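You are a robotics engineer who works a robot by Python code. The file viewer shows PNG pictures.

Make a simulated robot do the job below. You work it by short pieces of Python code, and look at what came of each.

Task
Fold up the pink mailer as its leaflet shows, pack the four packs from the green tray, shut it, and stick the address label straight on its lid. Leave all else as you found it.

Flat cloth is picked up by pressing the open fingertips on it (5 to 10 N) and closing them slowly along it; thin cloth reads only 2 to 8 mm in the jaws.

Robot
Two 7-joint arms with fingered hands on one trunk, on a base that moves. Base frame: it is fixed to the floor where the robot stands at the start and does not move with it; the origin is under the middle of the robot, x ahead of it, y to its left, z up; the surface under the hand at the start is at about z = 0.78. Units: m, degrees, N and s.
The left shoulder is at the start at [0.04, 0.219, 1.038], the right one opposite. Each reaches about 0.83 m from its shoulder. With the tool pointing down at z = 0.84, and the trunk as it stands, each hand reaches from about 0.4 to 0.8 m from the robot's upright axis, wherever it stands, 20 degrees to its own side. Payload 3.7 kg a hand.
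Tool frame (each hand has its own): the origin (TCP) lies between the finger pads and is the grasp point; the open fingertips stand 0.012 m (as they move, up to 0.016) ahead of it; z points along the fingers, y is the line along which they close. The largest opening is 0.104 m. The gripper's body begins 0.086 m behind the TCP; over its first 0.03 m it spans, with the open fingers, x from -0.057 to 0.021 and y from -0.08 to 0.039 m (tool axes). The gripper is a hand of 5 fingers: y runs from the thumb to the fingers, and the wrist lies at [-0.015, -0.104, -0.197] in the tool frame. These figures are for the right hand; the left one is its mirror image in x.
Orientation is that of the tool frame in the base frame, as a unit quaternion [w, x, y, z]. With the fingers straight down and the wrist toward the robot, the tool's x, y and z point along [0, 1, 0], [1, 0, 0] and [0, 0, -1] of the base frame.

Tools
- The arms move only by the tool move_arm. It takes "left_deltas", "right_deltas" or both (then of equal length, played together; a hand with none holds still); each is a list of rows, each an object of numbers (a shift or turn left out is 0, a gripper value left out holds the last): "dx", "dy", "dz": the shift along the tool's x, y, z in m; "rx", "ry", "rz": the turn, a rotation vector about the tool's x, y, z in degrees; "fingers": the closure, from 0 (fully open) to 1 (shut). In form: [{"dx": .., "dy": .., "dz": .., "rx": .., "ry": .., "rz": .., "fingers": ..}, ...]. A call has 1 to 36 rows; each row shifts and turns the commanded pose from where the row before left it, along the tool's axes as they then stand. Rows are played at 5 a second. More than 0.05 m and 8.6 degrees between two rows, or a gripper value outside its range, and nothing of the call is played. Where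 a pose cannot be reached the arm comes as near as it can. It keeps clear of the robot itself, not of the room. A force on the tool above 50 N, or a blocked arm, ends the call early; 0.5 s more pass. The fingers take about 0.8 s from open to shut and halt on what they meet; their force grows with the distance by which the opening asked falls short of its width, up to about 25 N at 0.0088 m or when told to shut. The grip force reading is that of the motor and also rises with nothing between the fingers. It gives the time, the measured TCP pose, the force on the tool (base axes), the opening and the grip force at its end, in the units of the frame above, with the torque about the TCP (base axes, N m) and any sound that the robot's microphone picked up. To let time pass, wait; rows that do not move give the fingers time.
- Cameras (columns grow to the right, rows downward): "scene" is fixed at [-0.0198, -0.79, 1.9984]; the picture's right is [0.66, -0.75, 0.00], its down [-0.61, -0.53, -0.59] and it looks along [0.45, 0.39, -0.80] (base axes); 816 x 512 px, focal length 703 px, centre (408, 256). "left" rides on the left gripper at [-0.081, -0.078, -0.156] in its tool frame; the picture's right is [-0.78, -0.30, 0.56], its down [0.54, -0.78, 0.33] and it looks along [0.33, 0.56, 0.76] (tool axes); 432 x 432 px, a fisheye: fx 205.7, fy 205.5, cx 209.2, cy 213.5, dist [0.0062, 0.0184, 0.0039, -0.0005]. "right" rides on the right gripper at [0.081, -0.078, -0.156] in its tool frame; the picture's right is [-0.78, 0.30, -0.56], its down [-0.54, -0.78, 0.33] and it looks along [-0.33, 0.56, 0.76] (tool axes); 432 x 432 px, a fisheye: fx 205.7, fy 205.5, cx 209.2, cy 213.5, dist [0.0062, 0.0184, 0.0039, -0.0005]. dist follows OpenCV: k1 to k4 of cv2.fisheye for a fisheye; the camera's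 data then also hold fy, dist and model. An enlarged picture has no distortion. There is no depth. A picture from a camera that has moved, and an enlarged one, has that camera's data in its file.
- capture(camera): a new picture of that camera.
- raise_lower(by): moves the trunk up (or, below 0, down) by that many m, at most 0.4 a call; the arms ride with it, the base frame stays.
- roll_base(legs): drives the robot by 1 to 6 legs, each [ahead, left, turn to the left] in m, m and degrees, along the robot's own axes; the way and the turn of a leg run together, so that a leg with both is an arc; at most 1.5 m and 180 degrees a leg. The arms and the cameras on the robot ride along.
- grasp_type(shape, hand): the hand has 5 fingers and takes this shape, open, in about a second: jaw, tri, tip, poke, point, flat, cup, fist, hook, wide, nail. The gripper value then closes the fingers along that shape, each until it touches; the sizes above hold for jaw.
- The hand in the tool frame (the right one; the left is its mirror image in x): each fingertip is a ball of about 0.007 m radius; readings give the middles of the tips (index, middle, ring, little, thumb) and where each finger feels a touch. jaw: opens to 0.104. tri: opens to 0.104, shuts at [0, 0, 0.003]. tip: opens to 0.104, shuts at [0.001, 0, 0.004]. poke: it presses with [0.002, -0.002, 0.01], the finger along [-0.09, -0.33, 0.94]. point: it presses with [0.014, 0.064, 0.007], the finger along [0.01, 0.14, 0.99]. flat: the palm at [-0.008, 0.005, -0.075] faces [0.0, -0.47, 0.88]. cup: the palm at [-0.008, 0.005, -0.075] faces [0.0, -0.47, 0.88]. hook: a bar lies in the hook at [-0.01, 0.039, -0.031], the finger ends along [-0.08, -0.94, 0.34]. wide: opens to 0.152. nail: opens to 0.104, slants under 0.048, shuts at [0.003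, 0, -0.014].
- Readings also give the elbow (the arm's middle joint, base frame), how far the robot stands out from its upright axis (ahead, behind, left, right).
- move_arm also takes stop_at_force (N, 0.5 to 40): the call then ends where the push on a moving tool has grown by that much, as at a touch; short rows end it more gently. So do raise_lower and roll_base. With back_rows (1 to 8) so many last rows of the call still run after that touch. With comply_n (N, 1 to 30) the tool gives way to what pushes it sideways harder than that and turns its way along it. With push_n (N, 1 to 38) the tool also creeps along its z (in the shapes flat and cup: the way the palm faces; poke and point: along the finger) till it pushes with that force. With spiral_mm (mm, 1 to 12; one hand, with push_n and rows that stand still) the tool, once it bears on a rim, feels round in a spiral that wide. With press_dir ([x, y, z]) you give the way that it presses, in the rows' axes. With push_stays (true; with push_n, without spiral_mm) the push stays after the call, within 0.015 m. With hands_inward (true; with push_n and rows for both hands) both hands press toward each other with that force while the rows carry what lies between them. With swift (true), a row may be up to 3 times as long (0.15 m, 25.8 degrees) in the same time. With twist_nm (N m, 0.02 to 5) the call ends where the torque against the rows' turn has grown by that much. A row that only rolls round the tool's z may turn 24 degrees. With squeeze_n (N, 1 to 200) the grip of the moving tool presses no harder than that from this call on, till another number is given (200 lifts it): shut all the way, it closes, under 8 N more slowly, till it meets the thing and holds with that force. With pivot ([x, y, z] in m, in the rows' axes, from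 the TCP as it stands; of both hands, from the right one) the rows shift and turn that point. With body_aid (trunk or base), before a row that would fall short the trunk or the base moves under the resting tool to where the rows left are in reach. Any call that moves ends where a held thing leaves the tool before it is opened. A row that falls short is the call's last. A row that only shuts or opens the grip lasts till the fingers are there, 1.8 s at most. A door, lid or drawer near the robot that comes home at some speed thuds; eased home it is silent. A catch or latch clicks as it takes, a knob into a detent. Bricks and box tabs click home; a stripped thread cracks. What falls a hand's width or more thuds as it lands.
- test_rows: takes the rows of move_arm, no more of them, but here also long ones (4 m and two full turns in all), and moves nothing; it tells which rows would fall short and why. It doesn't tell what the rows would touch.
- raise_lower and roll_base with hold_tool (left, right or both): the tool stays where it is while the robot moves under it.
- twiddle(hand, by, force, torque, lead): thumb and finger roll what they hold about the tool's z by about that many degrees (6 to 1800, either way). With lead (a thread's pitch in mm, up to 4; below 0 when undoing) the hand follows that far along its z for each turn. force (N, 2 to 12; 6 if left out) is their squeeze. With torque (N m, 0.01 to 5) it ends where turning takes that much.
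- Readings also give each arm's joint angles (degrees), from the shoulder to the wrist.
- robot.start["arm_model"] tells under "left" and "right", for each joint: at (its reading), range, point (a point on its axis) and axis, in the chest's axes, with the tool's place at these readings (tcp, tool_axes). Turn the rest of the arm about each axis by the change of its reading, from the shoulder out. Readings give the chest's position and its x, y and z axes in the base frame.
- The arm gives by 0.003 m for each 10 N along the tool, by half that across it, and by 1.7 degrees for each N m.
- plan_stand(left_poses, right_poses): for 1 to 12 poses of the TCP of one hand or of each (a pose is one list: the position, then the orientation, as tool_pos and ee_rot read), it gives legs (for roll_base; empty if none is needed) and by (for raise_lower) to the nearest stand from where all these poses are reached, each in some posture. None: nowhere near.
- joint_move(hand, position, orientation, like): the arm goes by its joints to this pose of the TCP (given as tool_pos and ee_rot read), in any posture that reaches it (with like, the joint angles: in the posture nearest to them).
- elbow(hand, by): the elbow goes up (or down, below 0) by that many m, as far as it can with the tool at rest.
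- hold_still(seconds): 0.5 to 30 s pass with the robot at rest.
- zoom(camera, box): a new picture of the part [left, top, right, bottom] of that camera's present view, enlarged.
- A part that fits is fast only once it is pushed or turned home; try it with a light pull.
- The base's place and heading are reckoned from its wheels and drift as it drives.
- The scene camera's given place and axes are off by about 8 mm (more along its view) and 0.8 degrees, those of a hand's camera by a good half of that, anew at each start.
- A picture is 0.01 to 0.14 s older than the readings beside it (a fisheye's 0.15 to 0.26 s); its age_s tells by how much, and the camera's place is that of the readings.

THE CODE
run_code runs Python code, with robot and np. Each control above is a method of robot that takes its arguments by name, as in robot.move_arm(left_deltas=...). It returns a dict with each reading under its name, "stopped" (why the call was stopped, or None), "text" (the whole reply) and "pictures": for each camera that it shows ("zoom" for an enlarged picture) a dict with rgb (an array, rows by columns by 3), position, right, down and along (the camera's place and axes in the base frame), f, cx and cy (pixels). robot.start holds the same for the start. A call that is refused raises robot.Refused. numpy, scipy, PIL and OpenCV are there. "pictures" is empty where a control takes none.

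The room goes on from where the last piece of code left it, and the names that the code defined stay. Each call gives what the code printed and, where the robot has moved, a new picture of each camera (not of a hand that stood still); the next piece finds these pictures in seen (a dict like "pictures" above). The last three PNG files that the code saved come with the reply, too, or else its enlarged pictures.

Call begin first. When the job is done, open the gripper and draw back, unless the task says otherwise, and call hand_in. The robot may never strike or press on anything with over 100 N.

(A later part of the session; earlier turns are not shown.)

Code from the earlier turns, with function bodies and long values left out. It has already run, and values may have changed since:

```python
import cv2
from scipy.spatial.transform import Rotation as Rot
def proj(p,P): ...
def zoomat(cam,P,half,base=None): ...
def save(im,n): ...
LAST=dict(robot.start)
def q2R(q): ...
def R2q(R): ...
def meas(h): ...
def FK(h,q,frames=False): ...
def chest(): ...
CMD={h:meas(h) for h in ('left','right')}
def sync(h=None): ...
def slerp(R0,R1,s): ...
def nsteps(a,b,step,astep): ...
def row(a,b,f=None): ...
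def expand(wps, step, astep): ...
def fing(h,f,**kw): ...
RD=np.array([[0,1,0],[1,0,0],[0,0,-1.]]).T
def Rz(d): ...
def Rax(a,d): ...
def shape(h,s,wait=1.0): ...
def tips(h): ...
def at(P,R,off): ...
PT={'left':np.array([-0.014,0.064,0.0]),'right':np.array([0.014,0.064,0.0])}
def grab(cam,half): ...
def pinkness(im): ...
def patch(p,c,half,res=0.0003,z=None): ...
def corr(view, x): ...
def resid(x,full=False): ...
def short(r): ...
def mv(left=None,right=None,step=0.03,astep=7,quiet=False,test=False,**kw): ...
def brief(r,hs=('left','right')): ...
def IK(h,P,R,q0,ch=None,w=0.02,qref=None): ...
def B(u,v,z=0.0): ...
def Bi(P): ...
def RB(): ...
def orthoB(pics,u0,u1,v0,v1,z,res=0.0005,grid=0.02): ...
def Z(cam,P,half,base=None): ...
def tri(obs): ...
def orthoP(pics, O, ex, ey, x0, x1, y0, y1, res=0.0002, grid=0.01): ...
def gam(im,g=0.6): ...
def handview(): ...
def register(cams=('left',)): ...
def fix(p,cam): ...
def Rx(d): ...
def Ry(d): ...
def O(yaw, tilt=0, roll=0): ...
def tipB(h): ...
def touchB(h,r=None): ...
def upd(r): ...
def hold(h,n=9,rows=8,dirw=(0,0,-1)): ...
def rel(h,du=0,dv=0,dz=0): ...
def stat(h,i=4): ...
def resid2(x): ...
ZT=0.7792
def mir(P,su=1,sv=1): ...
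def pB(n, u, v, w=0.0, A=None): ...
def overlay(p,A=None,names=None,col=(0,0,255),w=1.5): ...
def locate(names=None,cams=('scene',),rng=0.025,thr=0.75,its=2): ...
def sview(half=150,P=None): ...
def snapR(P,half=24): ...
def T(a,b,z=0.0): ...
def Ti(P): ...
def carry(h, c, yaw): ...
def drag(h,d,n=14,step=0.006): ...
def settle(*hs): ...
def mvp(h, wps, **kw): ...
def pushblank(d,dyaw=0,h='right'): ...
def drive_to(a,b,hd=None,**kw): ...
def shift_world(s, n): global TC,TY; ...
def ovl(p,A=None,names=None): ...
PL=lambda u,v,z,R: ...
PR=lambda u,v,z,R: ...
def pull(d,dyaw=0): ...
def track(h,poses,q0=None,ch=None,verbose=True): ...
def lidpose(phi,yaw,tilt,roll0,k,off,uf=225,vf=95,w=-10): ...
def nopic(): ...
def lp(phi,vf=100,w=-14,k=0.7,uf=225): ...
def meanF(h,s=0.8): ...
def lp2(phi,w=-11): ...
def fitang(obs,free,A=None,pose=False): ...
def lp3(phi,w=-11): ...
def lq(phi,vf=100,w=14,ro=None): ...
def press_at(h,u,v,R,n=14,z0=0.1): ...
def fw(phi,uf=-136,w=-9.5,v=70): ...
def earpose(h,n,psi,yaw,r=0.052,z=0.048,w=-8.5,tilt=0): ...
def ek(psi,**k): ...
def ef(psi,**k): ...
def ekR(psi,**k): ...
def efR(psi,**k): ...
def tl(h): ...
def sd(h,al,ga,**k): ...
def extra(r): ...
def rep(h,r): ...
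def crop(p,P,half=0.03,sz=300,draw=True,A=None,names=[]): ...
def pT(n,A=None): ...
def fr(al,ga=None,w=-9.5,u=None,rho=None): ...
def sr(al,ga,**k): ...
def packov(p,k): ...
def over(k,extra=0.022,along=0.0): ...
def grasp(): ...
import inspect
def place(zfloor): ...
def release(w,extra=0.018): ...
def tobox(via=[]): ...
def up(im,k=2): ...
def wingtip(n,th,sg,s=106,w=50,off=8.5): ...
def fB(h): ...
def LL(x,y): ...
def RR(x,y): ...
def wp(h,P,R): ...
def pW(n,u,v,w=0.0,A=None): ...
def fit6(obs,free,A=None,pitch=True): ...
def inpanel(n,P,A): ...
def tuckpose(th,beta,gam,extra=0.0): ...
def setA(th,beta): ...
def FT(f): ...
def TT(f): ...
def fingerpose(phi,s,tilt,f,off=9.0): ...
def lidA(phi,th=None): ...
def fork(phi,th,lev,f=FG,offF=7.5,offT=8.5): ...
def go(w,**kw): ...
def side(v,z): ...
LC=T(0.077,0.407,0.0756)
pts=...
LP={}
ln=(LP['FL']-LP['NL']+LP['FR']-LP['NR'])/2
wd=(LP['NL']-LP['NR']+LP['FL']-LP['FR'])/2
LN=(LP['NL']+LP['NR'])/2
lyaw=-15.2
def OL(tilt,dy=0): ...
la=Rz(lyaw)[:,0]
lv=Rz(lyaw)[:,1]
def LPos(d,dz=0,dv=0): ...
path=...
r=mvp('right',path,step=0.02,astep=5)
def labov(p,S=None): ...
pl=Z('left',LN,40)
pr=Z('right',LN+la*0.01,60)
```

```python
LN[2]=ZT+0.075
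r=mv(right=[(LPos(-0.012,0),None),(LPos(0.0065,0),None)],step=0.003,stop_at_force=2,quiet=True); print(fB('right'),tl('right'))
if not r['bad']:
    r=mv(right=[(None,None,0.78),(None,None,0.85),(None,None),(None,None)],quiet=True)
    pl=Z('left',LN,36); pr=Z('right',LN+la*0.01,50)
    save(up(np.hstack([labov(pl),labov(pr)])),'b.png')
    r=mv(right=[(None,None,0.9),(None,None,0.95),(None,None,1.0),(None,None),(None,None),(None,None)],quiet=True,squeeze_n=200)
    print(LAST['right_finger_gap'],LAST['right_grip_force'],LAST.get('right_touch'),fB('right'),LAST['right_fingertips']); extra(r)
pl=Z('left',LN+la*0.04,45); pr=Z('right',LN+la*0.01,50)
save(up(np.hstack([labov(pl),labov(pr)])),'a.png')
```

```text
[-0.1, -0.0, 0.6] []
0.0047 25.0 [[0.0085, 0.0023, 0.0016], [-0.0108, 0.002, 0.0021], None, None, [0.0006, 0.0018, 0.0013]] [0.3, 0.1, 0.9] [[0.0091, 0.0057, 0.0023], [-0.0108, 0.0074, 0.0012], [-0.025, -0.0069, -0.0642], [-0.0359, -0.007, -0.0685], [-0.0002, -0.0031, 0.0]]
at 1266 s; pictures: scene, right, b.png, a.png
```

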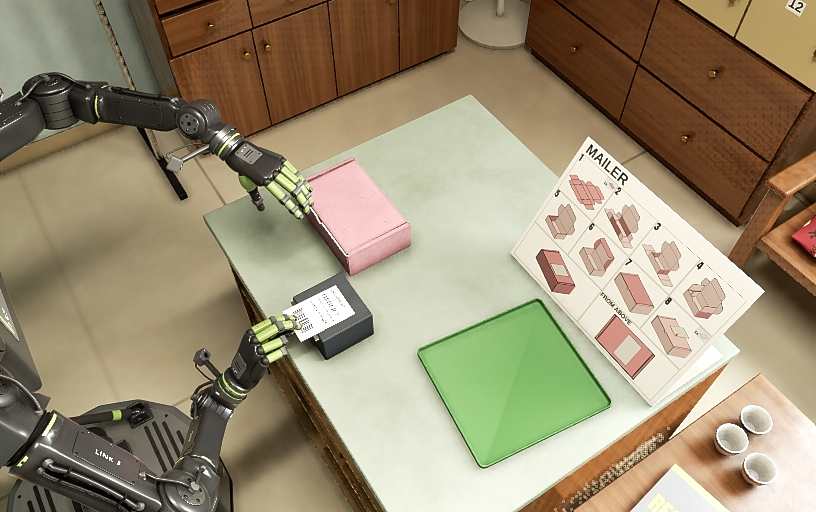

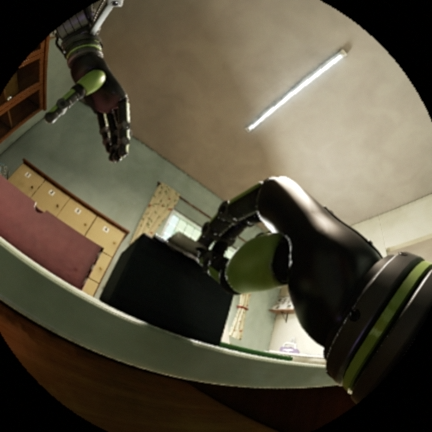

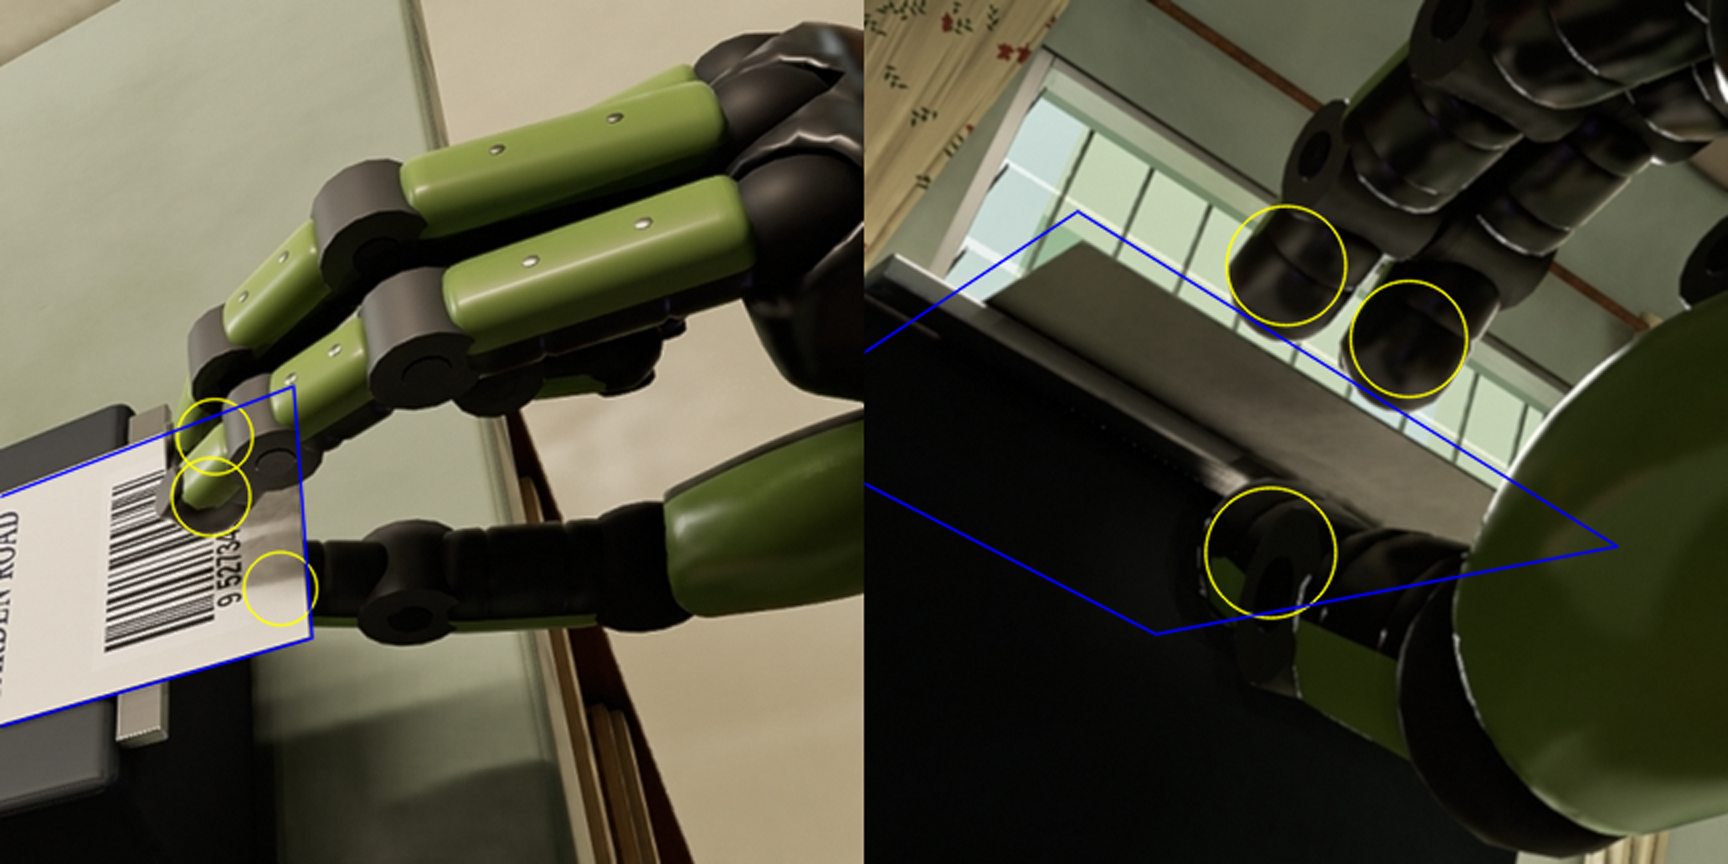

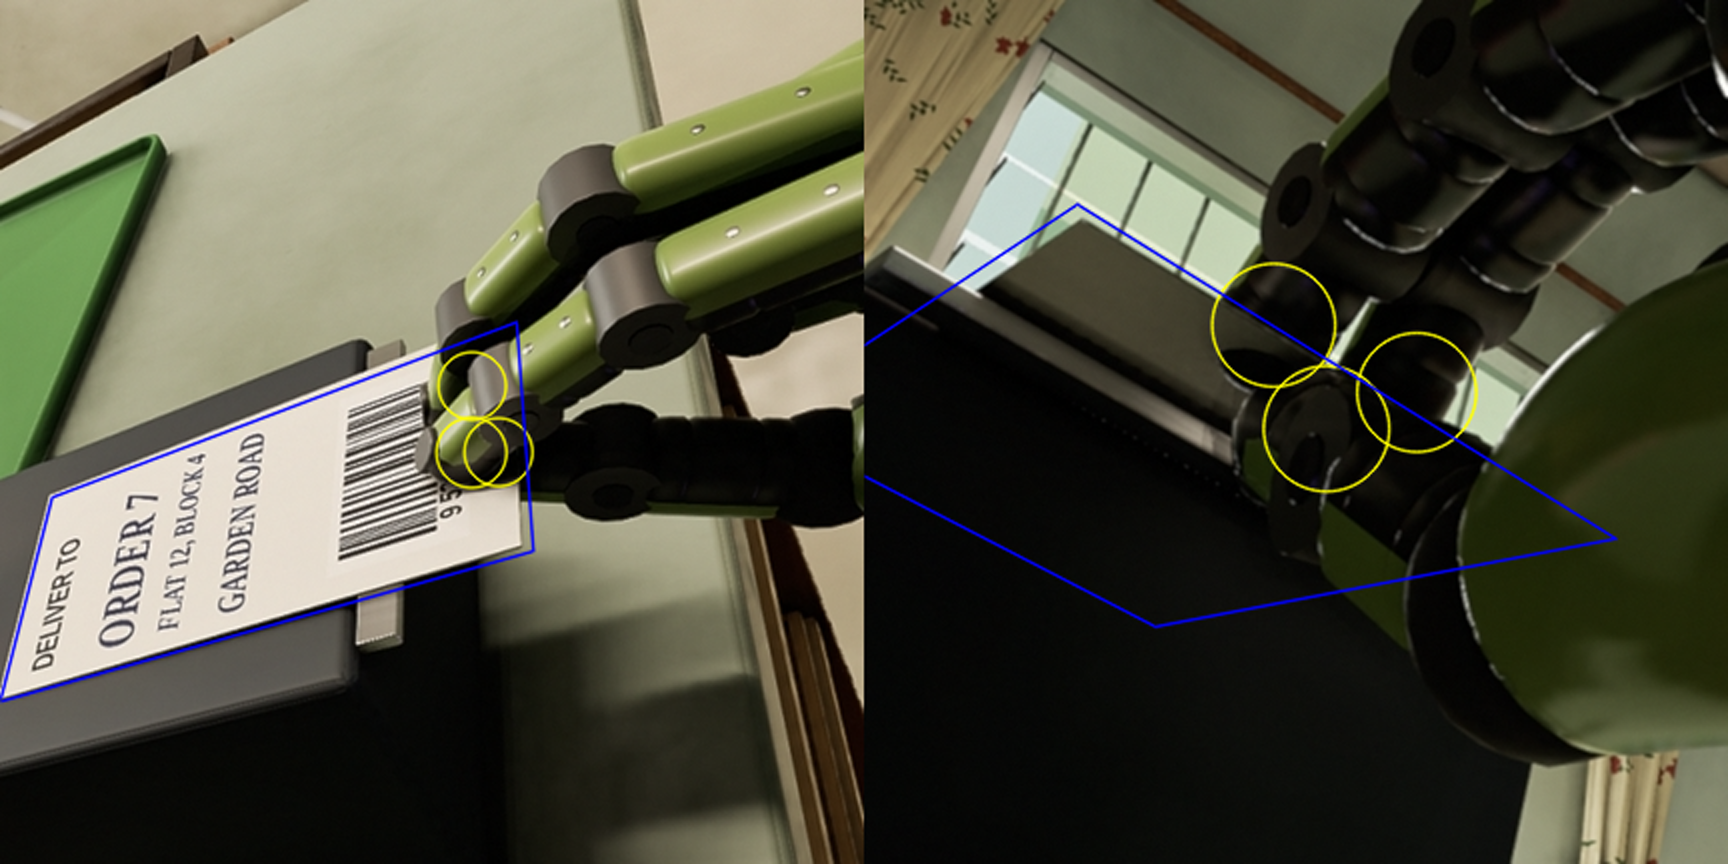

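```python
for i in range(4):
    r=mv(right=[rel('right',-0.001,0,0.005)],step=0.0015,stop_at_force=3,quiet=True); print(fB('right'),LAST['right_finger_gap'],np.round(LAST['right_wrist_torque'],2)); extra(r)
    if r['bad']: break
pl=Z('left',LN+la*0.05,50); pr=Z('right',LN+la*0.03,60)
save(up(np.hstack([labov(pl),labov(pr)])),'a.png')
ps=Z('scene',LN+la*0.05,68); save(ps['rgb'],'b.png')
```

```text
[-0.5, 0.6, 1.5] 0.0048 [ 0.03  0.03 -0.02]
[-0.3, 0.2, -0.5] 0.0047 [-0.01 -0.01  0.01]
[0.2, 0.1, -0.1] 0.0047 [-0.02 -0.03 -0.02]
[-0.5, -0.0, -0.3] 0.0043 [0.01 0.01 0.  ]
at 1271 s; pictures: scene, right, a.png, b.png
```

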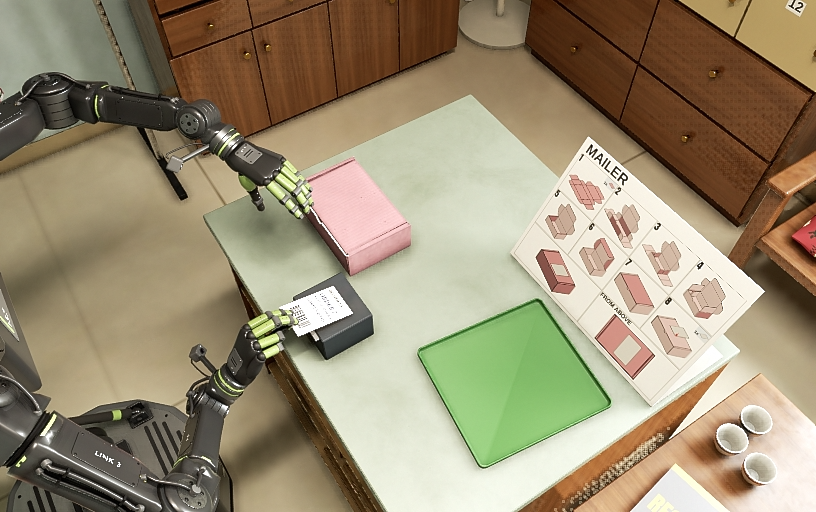

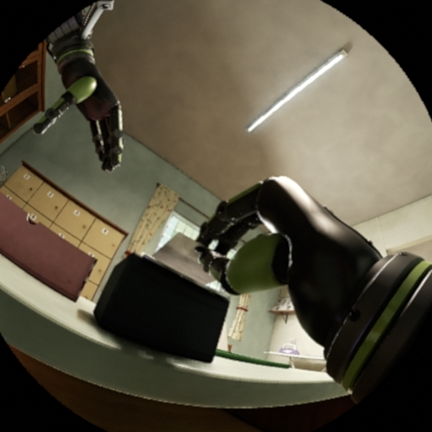

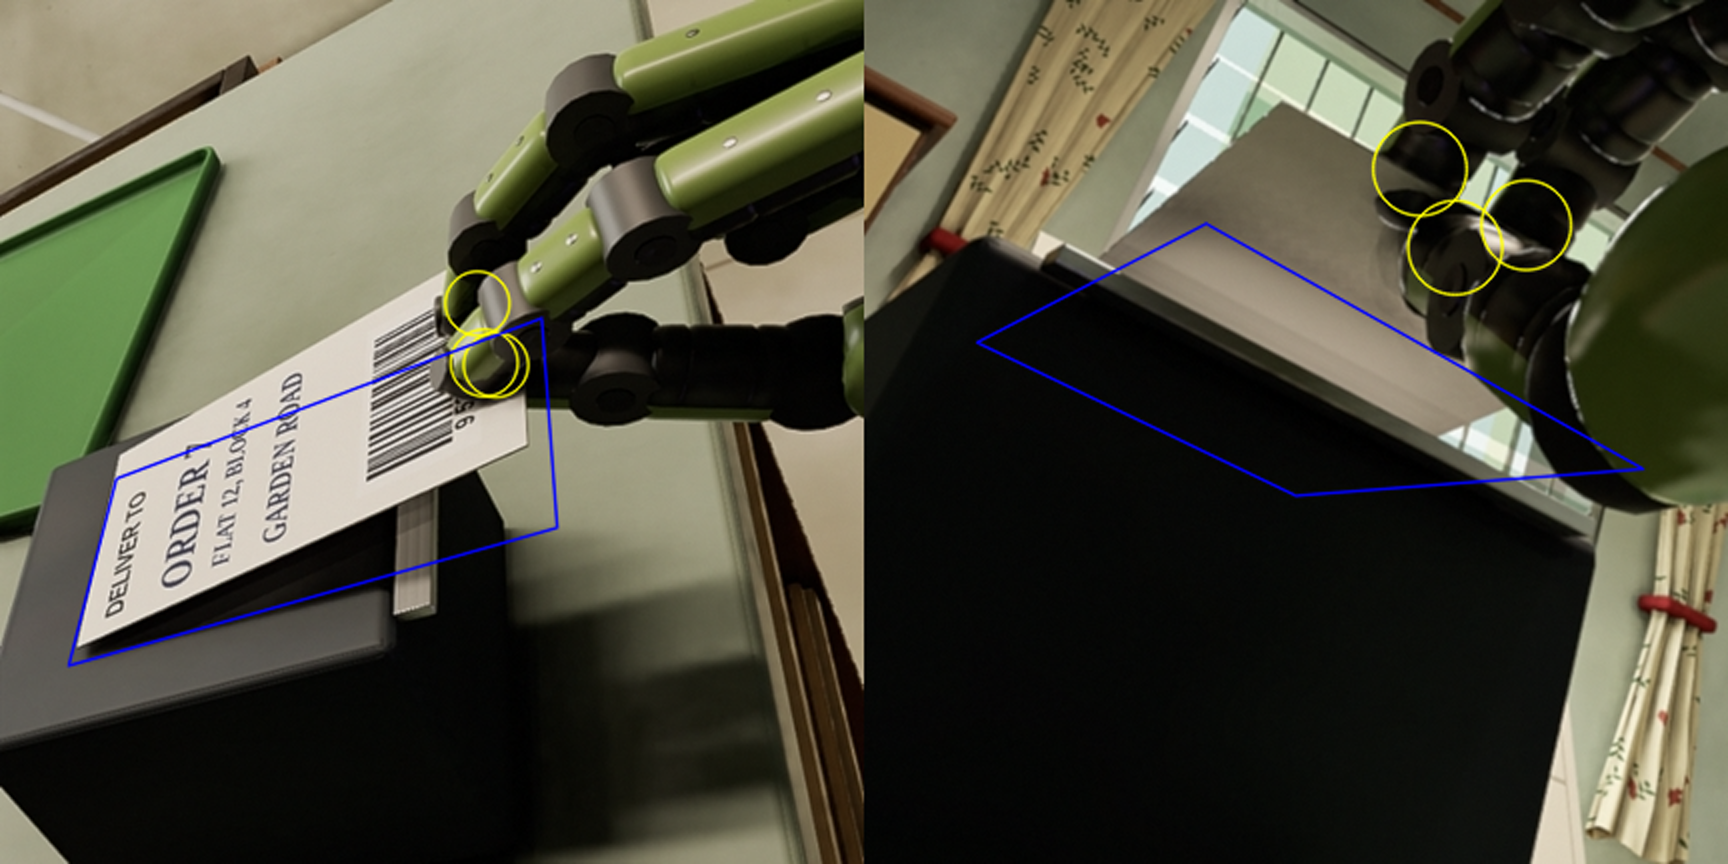

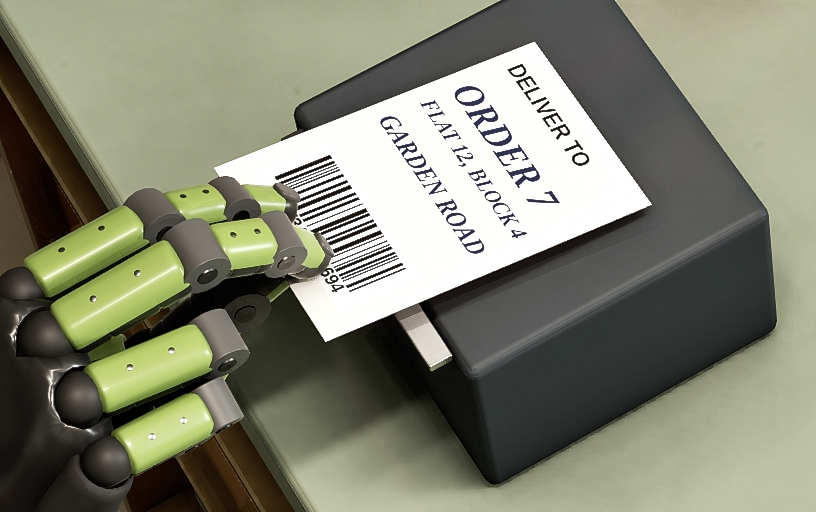

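```python
r=mv(right=[rel('right',0,0,0.04)],step=0.006,quiet=True); print(fB('right'),LAST['right_finger_gap'])
r=mv(left=[(T(0.10,0.05,0.2),O(-55,20))],quiet=True); shape('left','point',1.0)
path=[(T(0.03,0.38,0.16),OL(84)),(T(0.055,0.235,0.165),OL(76))]
track('right',path)
r=mv(right=path,step=0.012,astep=3)
r=drive_to(-0.39,0.215); brief(r); settle('left','right')
p0,R0=meas('right')
pl=Z('left',p0+R0[:,2]*0.06+[0,0,-0.03],70); pr=Z('right',p0+R0[:,2]*0.06,60)
save(up(np.hstack([ovl(pl,None,['F','lid']),ovl(pr,None,['F','lid'])])),'a.png')
ps=Z('scene',p0+R0[:,2]*0.08+[0,0,-0.04],90); save(ovl(ps,None,['F','lid']),'b.png')
```

```text
[-0.4, 0.2, -0.3] 0.0034
[ 15  37 -54 109 -95 -62 113] err 0 mm 0 d elbow [-0.62 -0.42  0.11] wrist [-0.44 -0.19  0.08]
[ 21  12 -58 101 -86 -59  91] err 0 mm 0 d elbow [-0.58 -0.29  0.07] wrist [-0.43 -0.05  0.11]
t=1278.4 stop=stopped in row 1 (right hand): the held thing left the tool; the commanded pose is now the measured one
 r p=[0.3348, -0.1881, 0.9154] err=[-75.1, -156.6, -28.8] 14.3d F=[0.2, 0.3, -0.5] gap=0.0002 grip=24.5 q=[37, 44, -89, 101, -90, -89, 123]
base [-0.0209, 0.1029, -15.4] [-0.396  0.216] None
t=1280.1 stop=
 l p=[0.5852, 0.1271, 0.9797] err=[0.0, 0.0, 0.0] 0.0d F=[-0.1, 0.6, 0.3] gap=0.0 grip=0.1 q=[80, 56, -77, 90, 111, -42, -33]
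 r p=[0.4169, -0.197, 0.9154] err=[0.0, 0.0, 0.0] 0.0d F=[-1.2, 0.3, -0.3] gap=0.0002 grip=25.5 q=[37, 44, -89, 101, -90, -89, 123]
at 1281 s; pictures: scene, right, left, a.png, b.png
```

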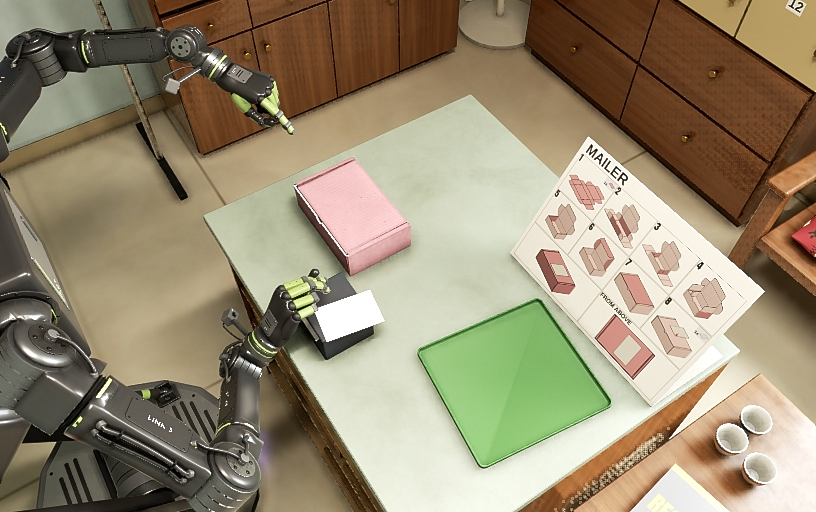

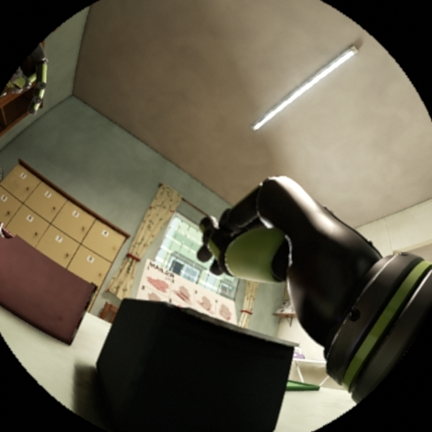

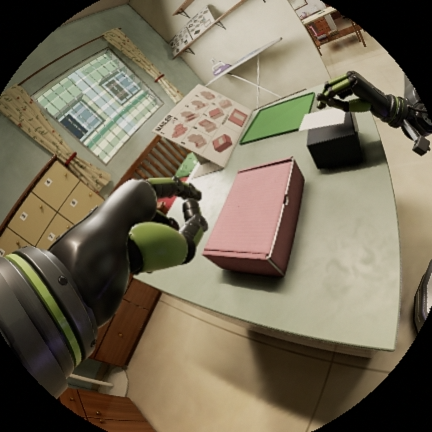

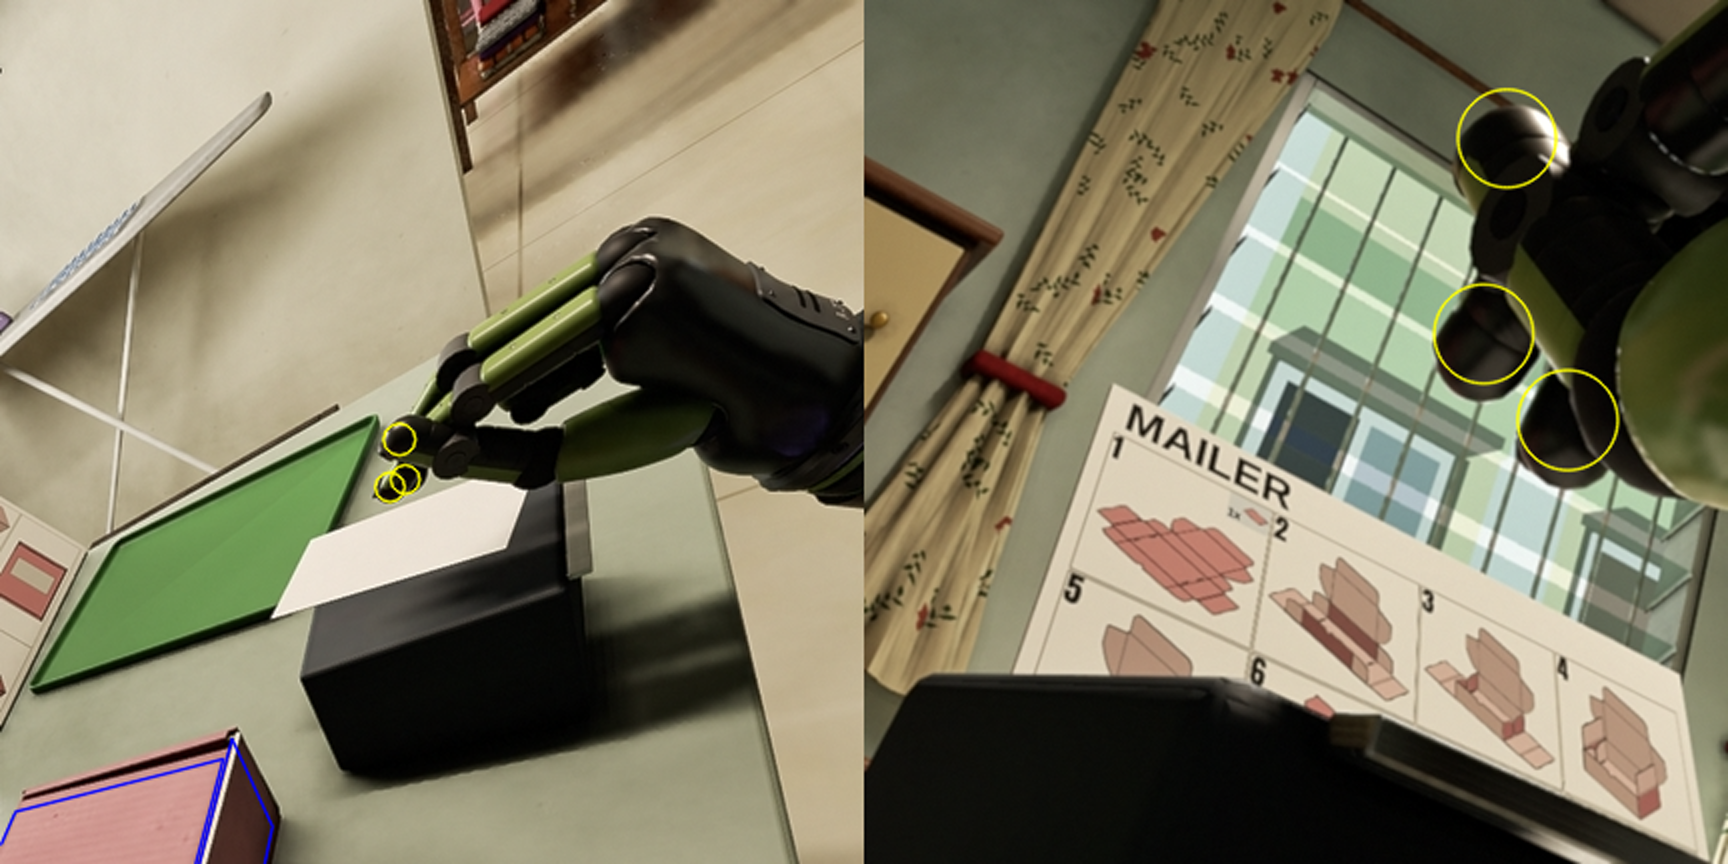

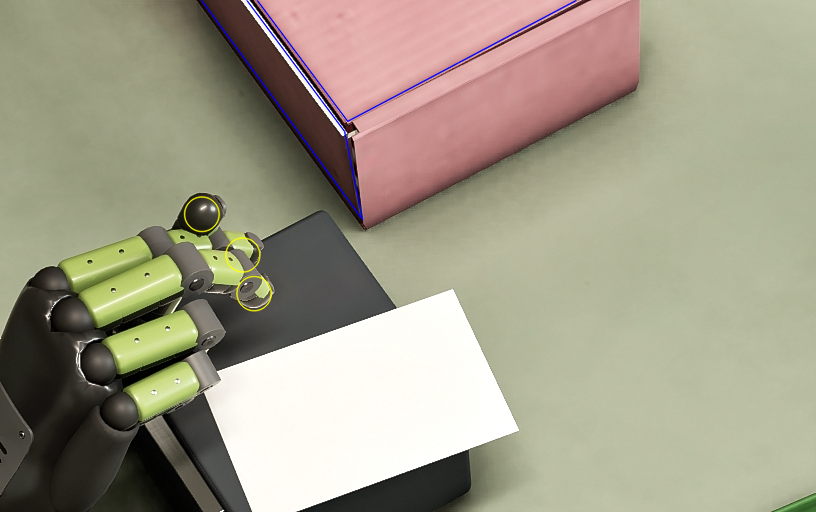

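```python
print(LAST['right_fingertips'])
r=mv(right=[rel('right',-0.02,0,0.04)],step=0.01,quiet=True)
r=mv(right=[(None,None,0.5),(None,None,0.0),(None,None),(None,None)],quiet=True); print(LAST['right_fingertips'])
path=[(T(0.13,0.45,0.21),OL(65,10)),(T(0.17,0.52,0.21),OL(30,40))]
track('right',path)
r=mv(right=path,step=0.025,astep=5)
r=mv(left=[wp('left',T(0.20,0.25,0.2),O(-60,20))],quiet=True); settle('left','right')
LC=T(0.12,0.43,0.076)
pl=Z('left',LC,50); pr=Z('right',LC,70)
save(up(np.hstack([pl['rgb'],pr['rgb']])),'a.png')
ps=Z('scene',LC,68); save(ps['rgb'],'b.png')
```

```text
[[0.0051, -0.0027, -0.0002], [-0.0098, -0.0093, -0.0039], [-0.0261, -0.0053, -0.0664], [-0.0372, -0.005, -0.0717], [0.0166, 0.0205, -0.0102]]
[[0.0085, 0.0585, 0.0027], [-0.0092, 0.0578, 0.0033], [-0.024, -0.0074, -0.0558], [-0.0363, -0.0075, -0.0619], [0.0002, -0.0584, 0.0017]]
[  9  57 -29 125 -51 -35  99] err 0 mm 0 d elbow [-0.58 -0.49  0.19] wrist [-0.35 -0.3   0.2 ]
[ 83  74 -87  94 -48  27 131] err 0 mm 0 d elbow [-0.51 -0.53  0.35] wrist [-0.23 -0.45  0.33]
t=1292.8 stop=
 r p=[0.4488, -0.3356, 0.9898] err=[1.0, 0.9, 0.6] 0.5d F=[0.1, -0.1, 0.4] gap=0.0977 grip=0.1 q=[114, 72, -125, 95, -24, 22, 114]
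at 1299 s; pictures: scene, right, left, a.png, b.png
```

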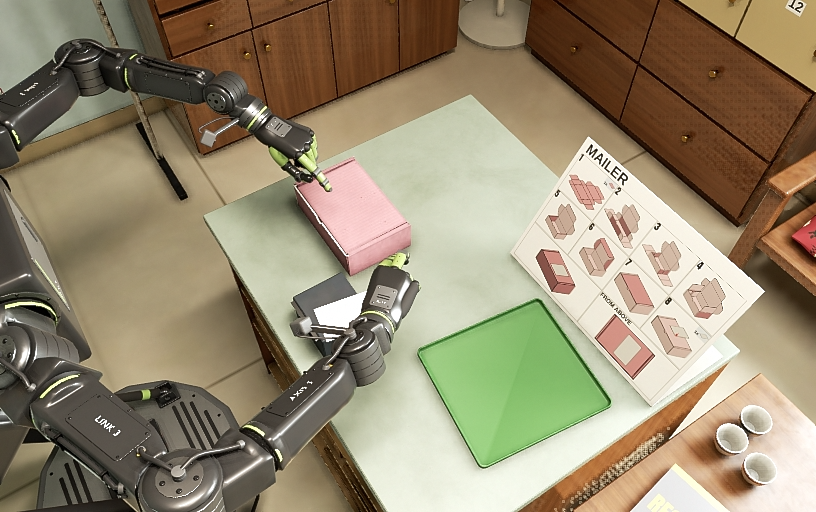

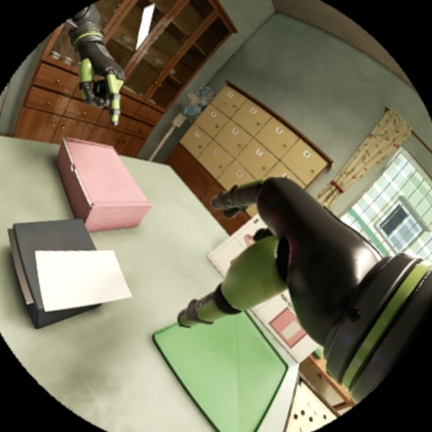

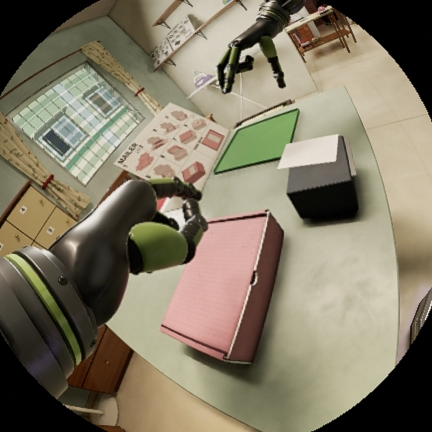

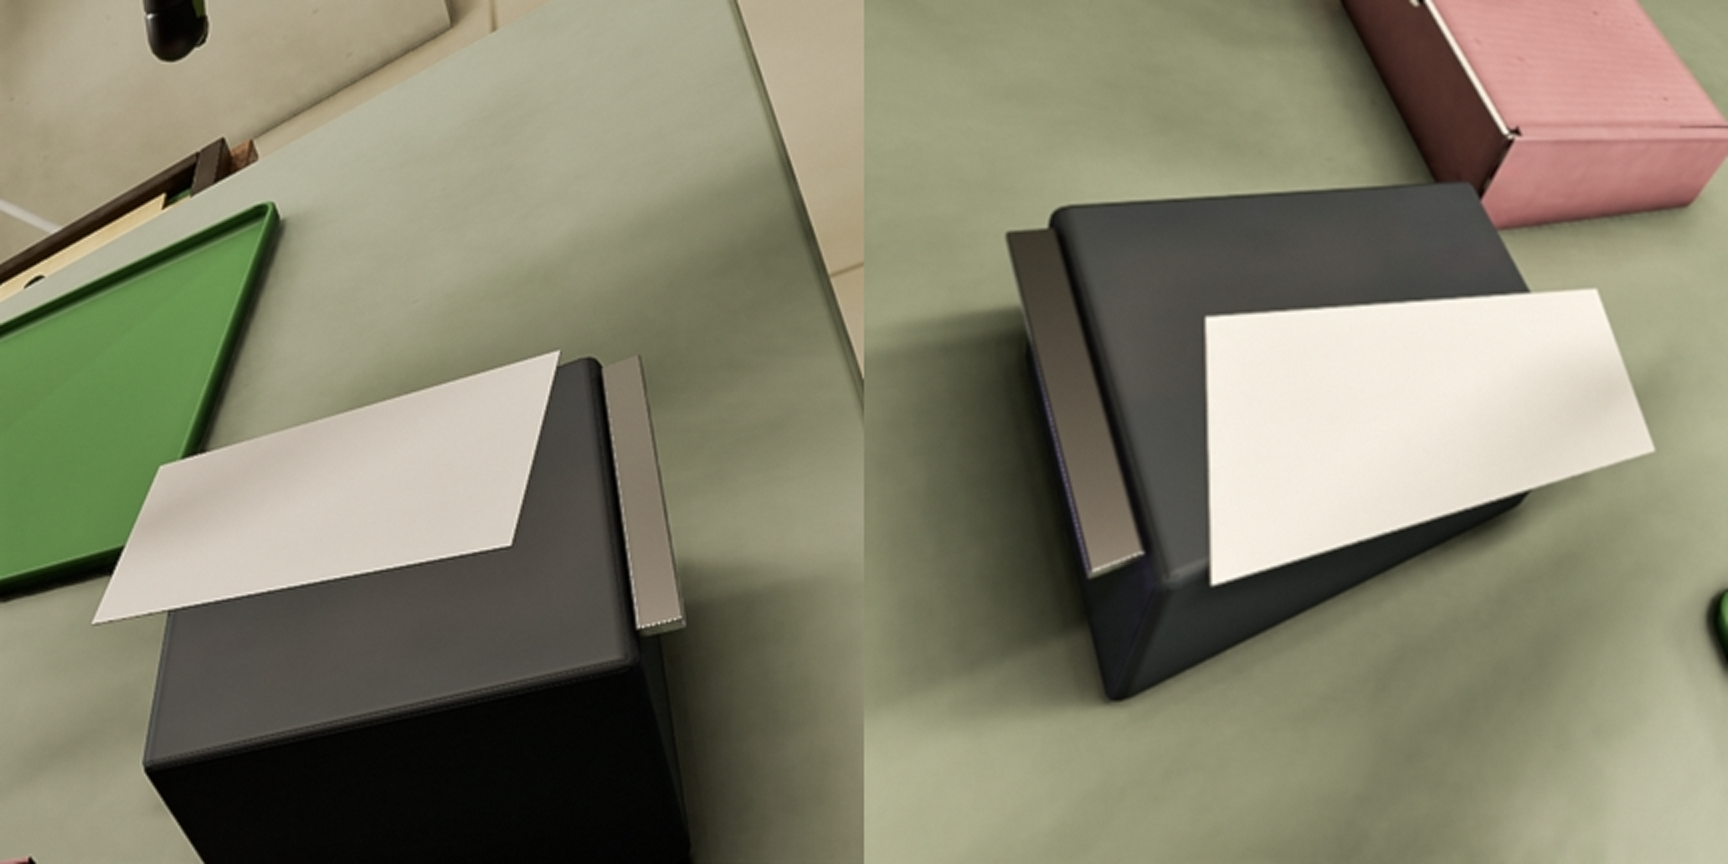

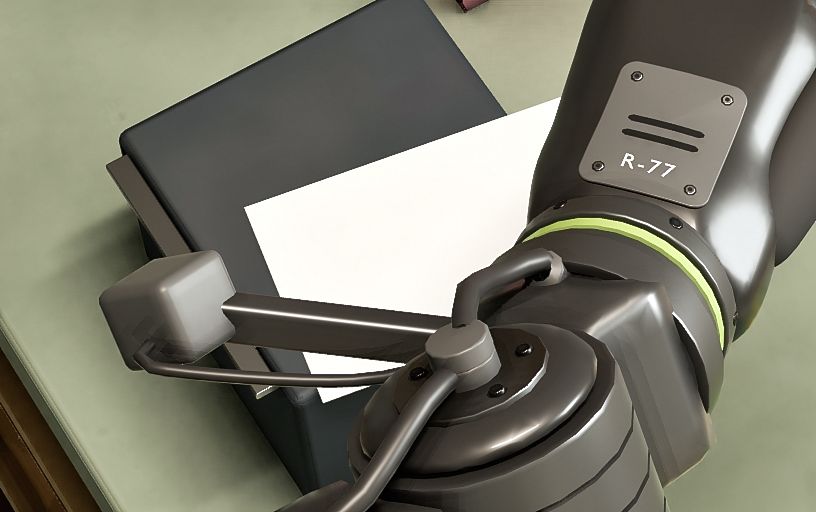

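```python
def trilab(pl,pr,pts):
    out={}
    for k,(a_,b_) in pts.items():
        P,e=tri([(pl,*LL(*a_)),(pr,*RR(*b_))]); out[k]=P; print(k,np.round(Ti(P)*1000,1),round((P[2]-ZT)*1000,1),e)
    return out
LP=trilab(pl,pr,{'NL':((511,545),(1205,317)),'NR':((560,351),(1211,586)),'FR':((160,466),(1654,450)),'FL':((92,624),(1596,289)),'barL':((683,618),(1007,232)),'barR':((640,355),(1089,572)),'dispFL':((145,766),(1470,183))})
def labinfo(LP):
    ln=(LP['FL']-LP['NL']+LP['FR']-LP['NR'])/2; wd=(LP['NL']-LP['NR']+LP['FL']-LP['FR'])/2; c=np.mean([LP[k] for k in('NL','NR','FR','FL')],0)
    print('len',round(np.linalg.norm(ln),4),'wid',round(np.linalg.norm(wd),4),'yaw',round(np.degrees(np.arctan2(ln[1],ln[0])),2),round(np.degrees(np.arctan2(wd[1],wd[0]))-90,2),'centre',np.round(Ti(c),4),'pitch',round(np.degrees(np.arcsin(-ln[2]/np.linalg.norm(ln))),1),'roll',round(np.degrees(np.arcsin(wd[2]/np.linalg.norm(wd))),1))
labinfo(LP)
shape('right','point',1.0)
Rq=OL(-10,10); Pq=at(T(0.14,0.44,0.16),Rq,PT['right'])
q,e,ea,pts=IK('right',Pq,Rq,[80,50,-70,110,70,-70,30]); print(np.round(q),e,ea)
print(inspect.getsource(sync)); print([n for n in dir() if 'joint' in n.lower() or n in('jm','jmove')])
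nopic()
```

```text
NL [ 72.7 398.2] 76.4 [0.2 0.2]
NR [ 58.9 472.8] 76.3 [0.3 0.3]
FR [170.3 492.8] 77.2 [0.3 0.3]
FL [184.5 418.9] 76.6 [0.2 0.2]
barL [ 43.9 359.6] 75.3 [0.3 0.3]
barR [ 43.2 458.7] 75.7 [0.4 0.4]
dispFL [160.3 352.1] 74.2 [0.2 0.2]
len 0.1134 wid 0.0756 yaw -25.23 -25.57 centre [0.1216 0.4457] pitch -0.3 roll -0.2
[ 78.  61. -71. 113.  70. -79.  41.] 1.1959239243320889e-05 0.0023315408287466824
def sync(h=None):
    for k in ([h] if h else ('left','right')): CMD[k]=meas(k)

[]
at 1303 s; pictures: scene, right
```

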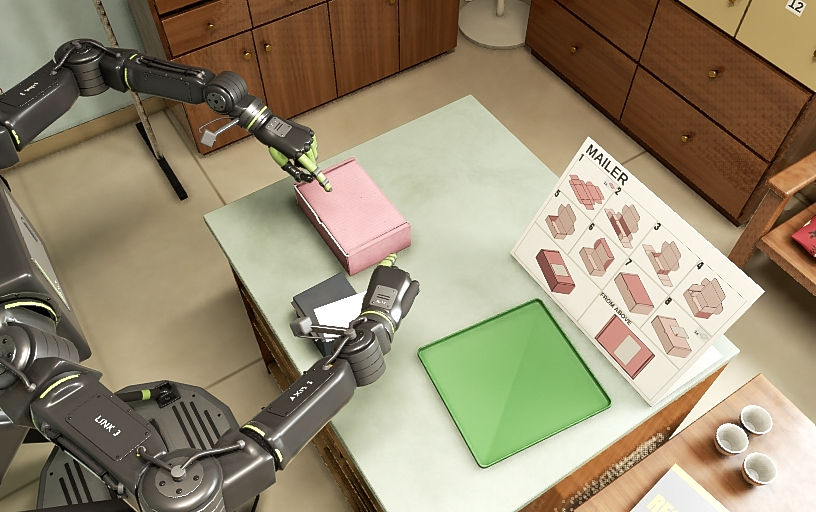

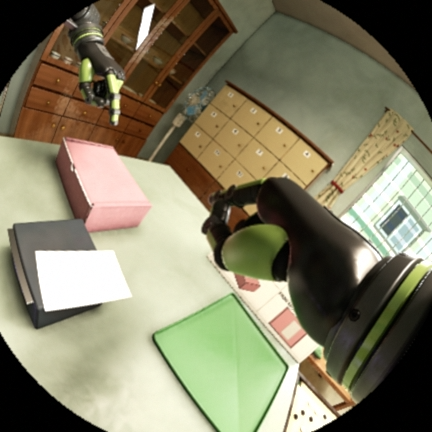

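```python
def jm(h,P,R,like):
    qx=Rot.from_matrix(R).as_quat(); r=upd(robot.joint_move(hand=h,position=[float(x) for x in P],orientation=[float(qx[3]),float(qx[0]),float(qx[1]),float(qx[2])],like=[float(x) for x in like])); sync(h); print(LAST[h+'_joint angles'],r.get('stopped')); return r
r=mv(right=[(T(0.17,0.58,0.30),None)],quiet=True)
jm('right',T(0.14,0.58,0.28),OL(-10,20),[85,60,-70,105,80,-80,20])
Rq=OL(-10,20)
def stroke(a0,b0,da,db,n=2.0):
    r=mvp('right',[wp('right',T(a0,b0,0.11),Rq),wp('right',T(a0,b0,0.092),Rq)],step=0.025)
    if r['bad']: return r
    r=mv(right=[rel('right',0,0,-0.015)],step=0.001,stop_at_force=1.5,quiet=True); print('touch',LAST.get('right_touch'),round((tips('right')[0][2]-ZT)*1000,1))
    d=T(da,db)-T(0,0)
    r=mv(right=[(None,None),(None,None),(CMD['right'][0]+d,None)],step=0.0025,push_n=n,press_dir=[float(x) for x in CMD['right'][1].T@np.array([0,0,-1.0])],quiet=True); print(fB('right'),LAST.get('right_touch'))
    r=mv(right=[rel('right',0,0,0.006)],step=0.002,quiet=True)
    r=mv(right=[rel('right',0,0,0.03)],step=0.015,quiet=True)
    return r
stroke(0.135,0.448,-0.03,-0.027)
pl=Z('left',LC,50); pr=Z('right',LC,75)
save(up(np.hstack([labov(pl),labov(pr)])),'a.png')
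```

```text
[88.6, 58.2, -61.4, 81.9, 84.1, -90.1, 1.9] None
t=1314.9 stop=stopped in row 12 (right hand): the force on the tool changed by as much as was asked; the commanded pose now 
 r p=[0.3712, -0.2769, 0.8726] err=[0.4, 0.2, 5.3] 0.6d F=[0.0, 0.4, 0.4] gap=0.0959 grip=0.0 q=[64, 63, -68, 109, 67, -68, 26]
touch None 83.4
[0.1, -0.7, 3.7] [[0.0129, 0.0683, 0.0052], None, None, None, None]
at 1321 s; pictures: scene, right, a.png
```

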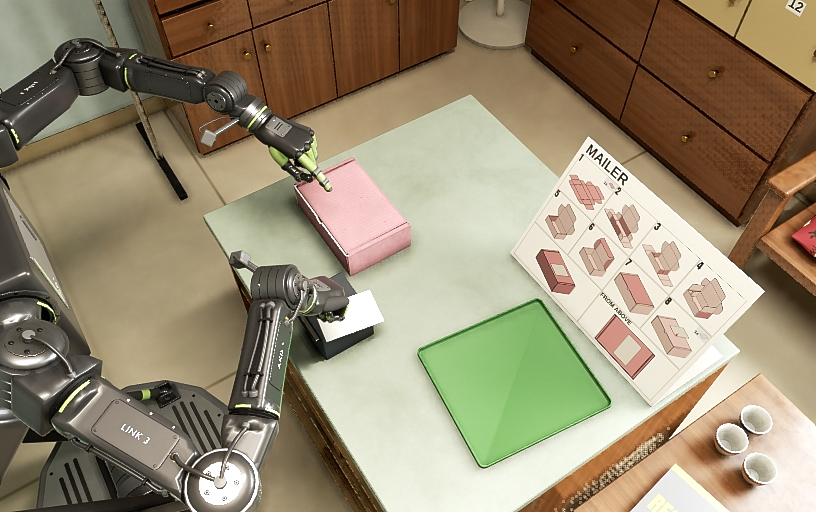

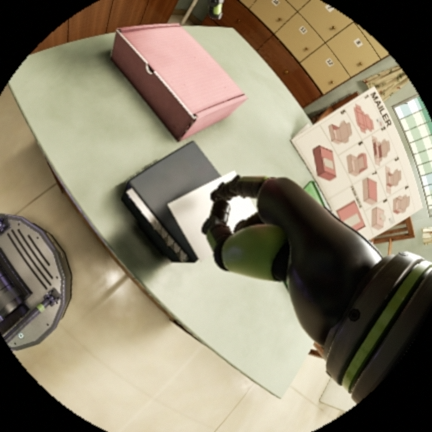

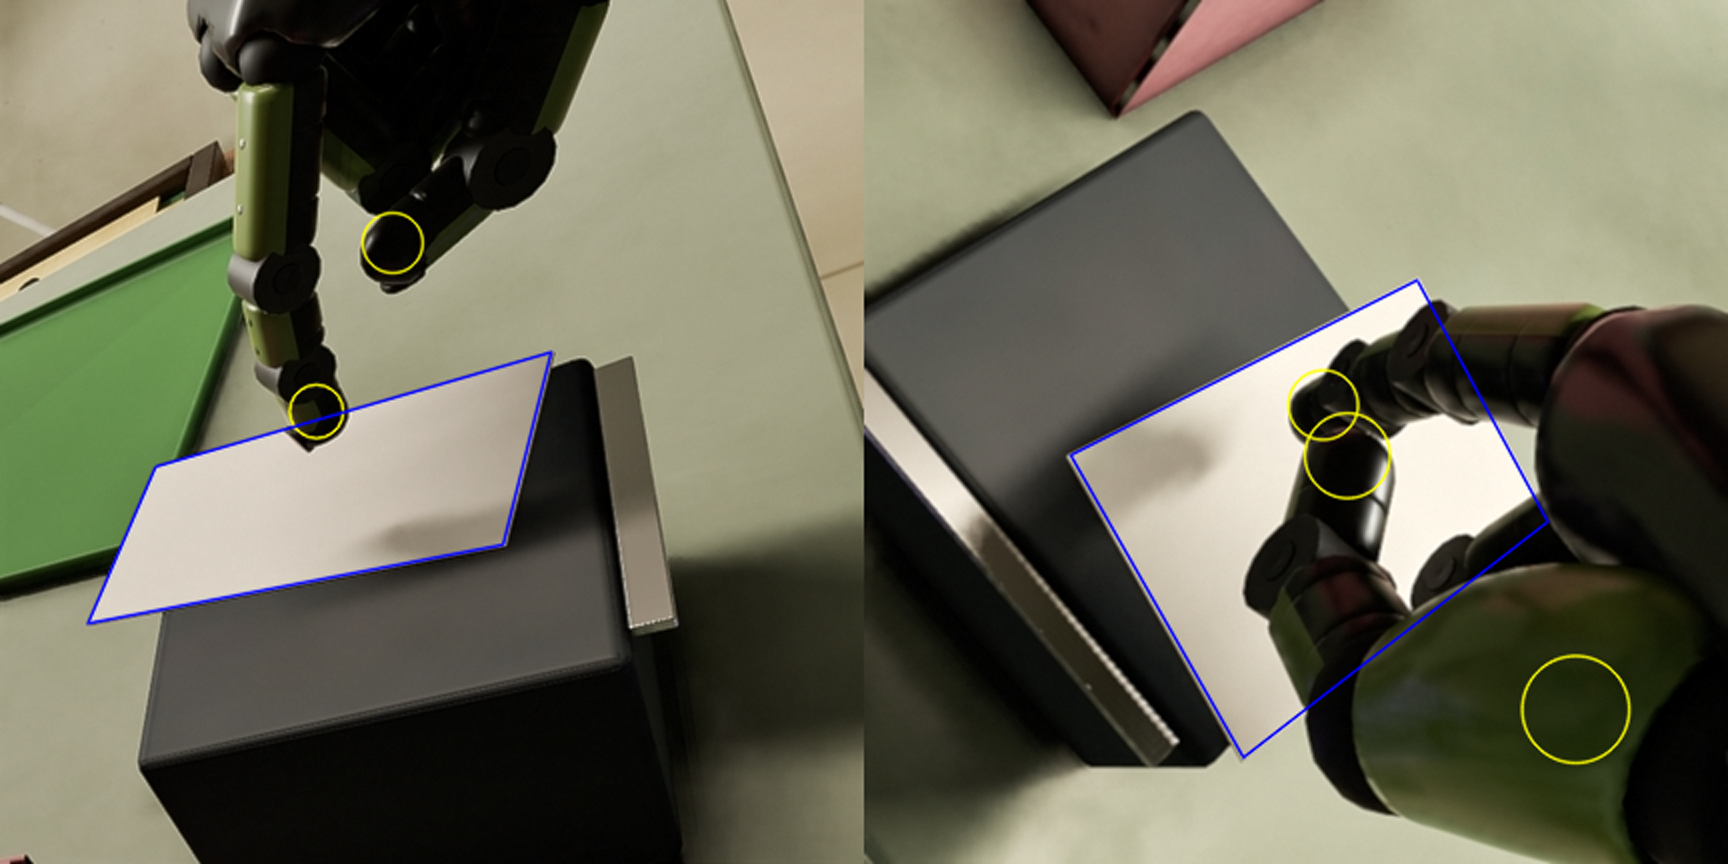

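```python
Rq=OL(22,35)
track('right',[wp('right',T(0.135,0.448,0.1),Rq),wp('right',T(0.08,0.41,0.083),Rq)])
stroke(0.135,0.448,-0.03,-0.027)
pl=Z('left',LC,50); pr=Z('right',LC,75)
save(up(np.hstack([labov(pl),labov(pr)])),'a.png')
```

```text
[ 31  74 -50 110  79 -20  -9] err 0 mm 0 d elbow [-0.56 -0.53  0.29] wrist [-0.3  -0.4   0.22]
[ 17  76 -43 122  44 -18  23] err 0 mm 0 d elbow [-0.58 -0.54  0.28] wrist [-0.36 -0.36  0.2 ]
t=1327.5 stop=stopped in row 14 (right hand): the force on the tool changed by as much as was asked; the commanded pose now 
 r p=[0.3825, -0.2917, 0.837] err=[1.1, -0.5, 4.8] 0.6d F=[-0.5, 0.7, 1.0] gap=0.0 grip=0.1 q=[46, 76, -70, 108, 82, -12, -10]
  right_touch: [[0.0141, 0.0611, 0.0042], None, None, None, None]
touch [[0.0141, 0.0611, 0.0042], None, None, None, None] 81.9
[0.7, -0.2, 2.2] [[0.015, 0.06, 0.0052], None, None, None, None]
at 1334 s; pictures: scene, right, a.png
```

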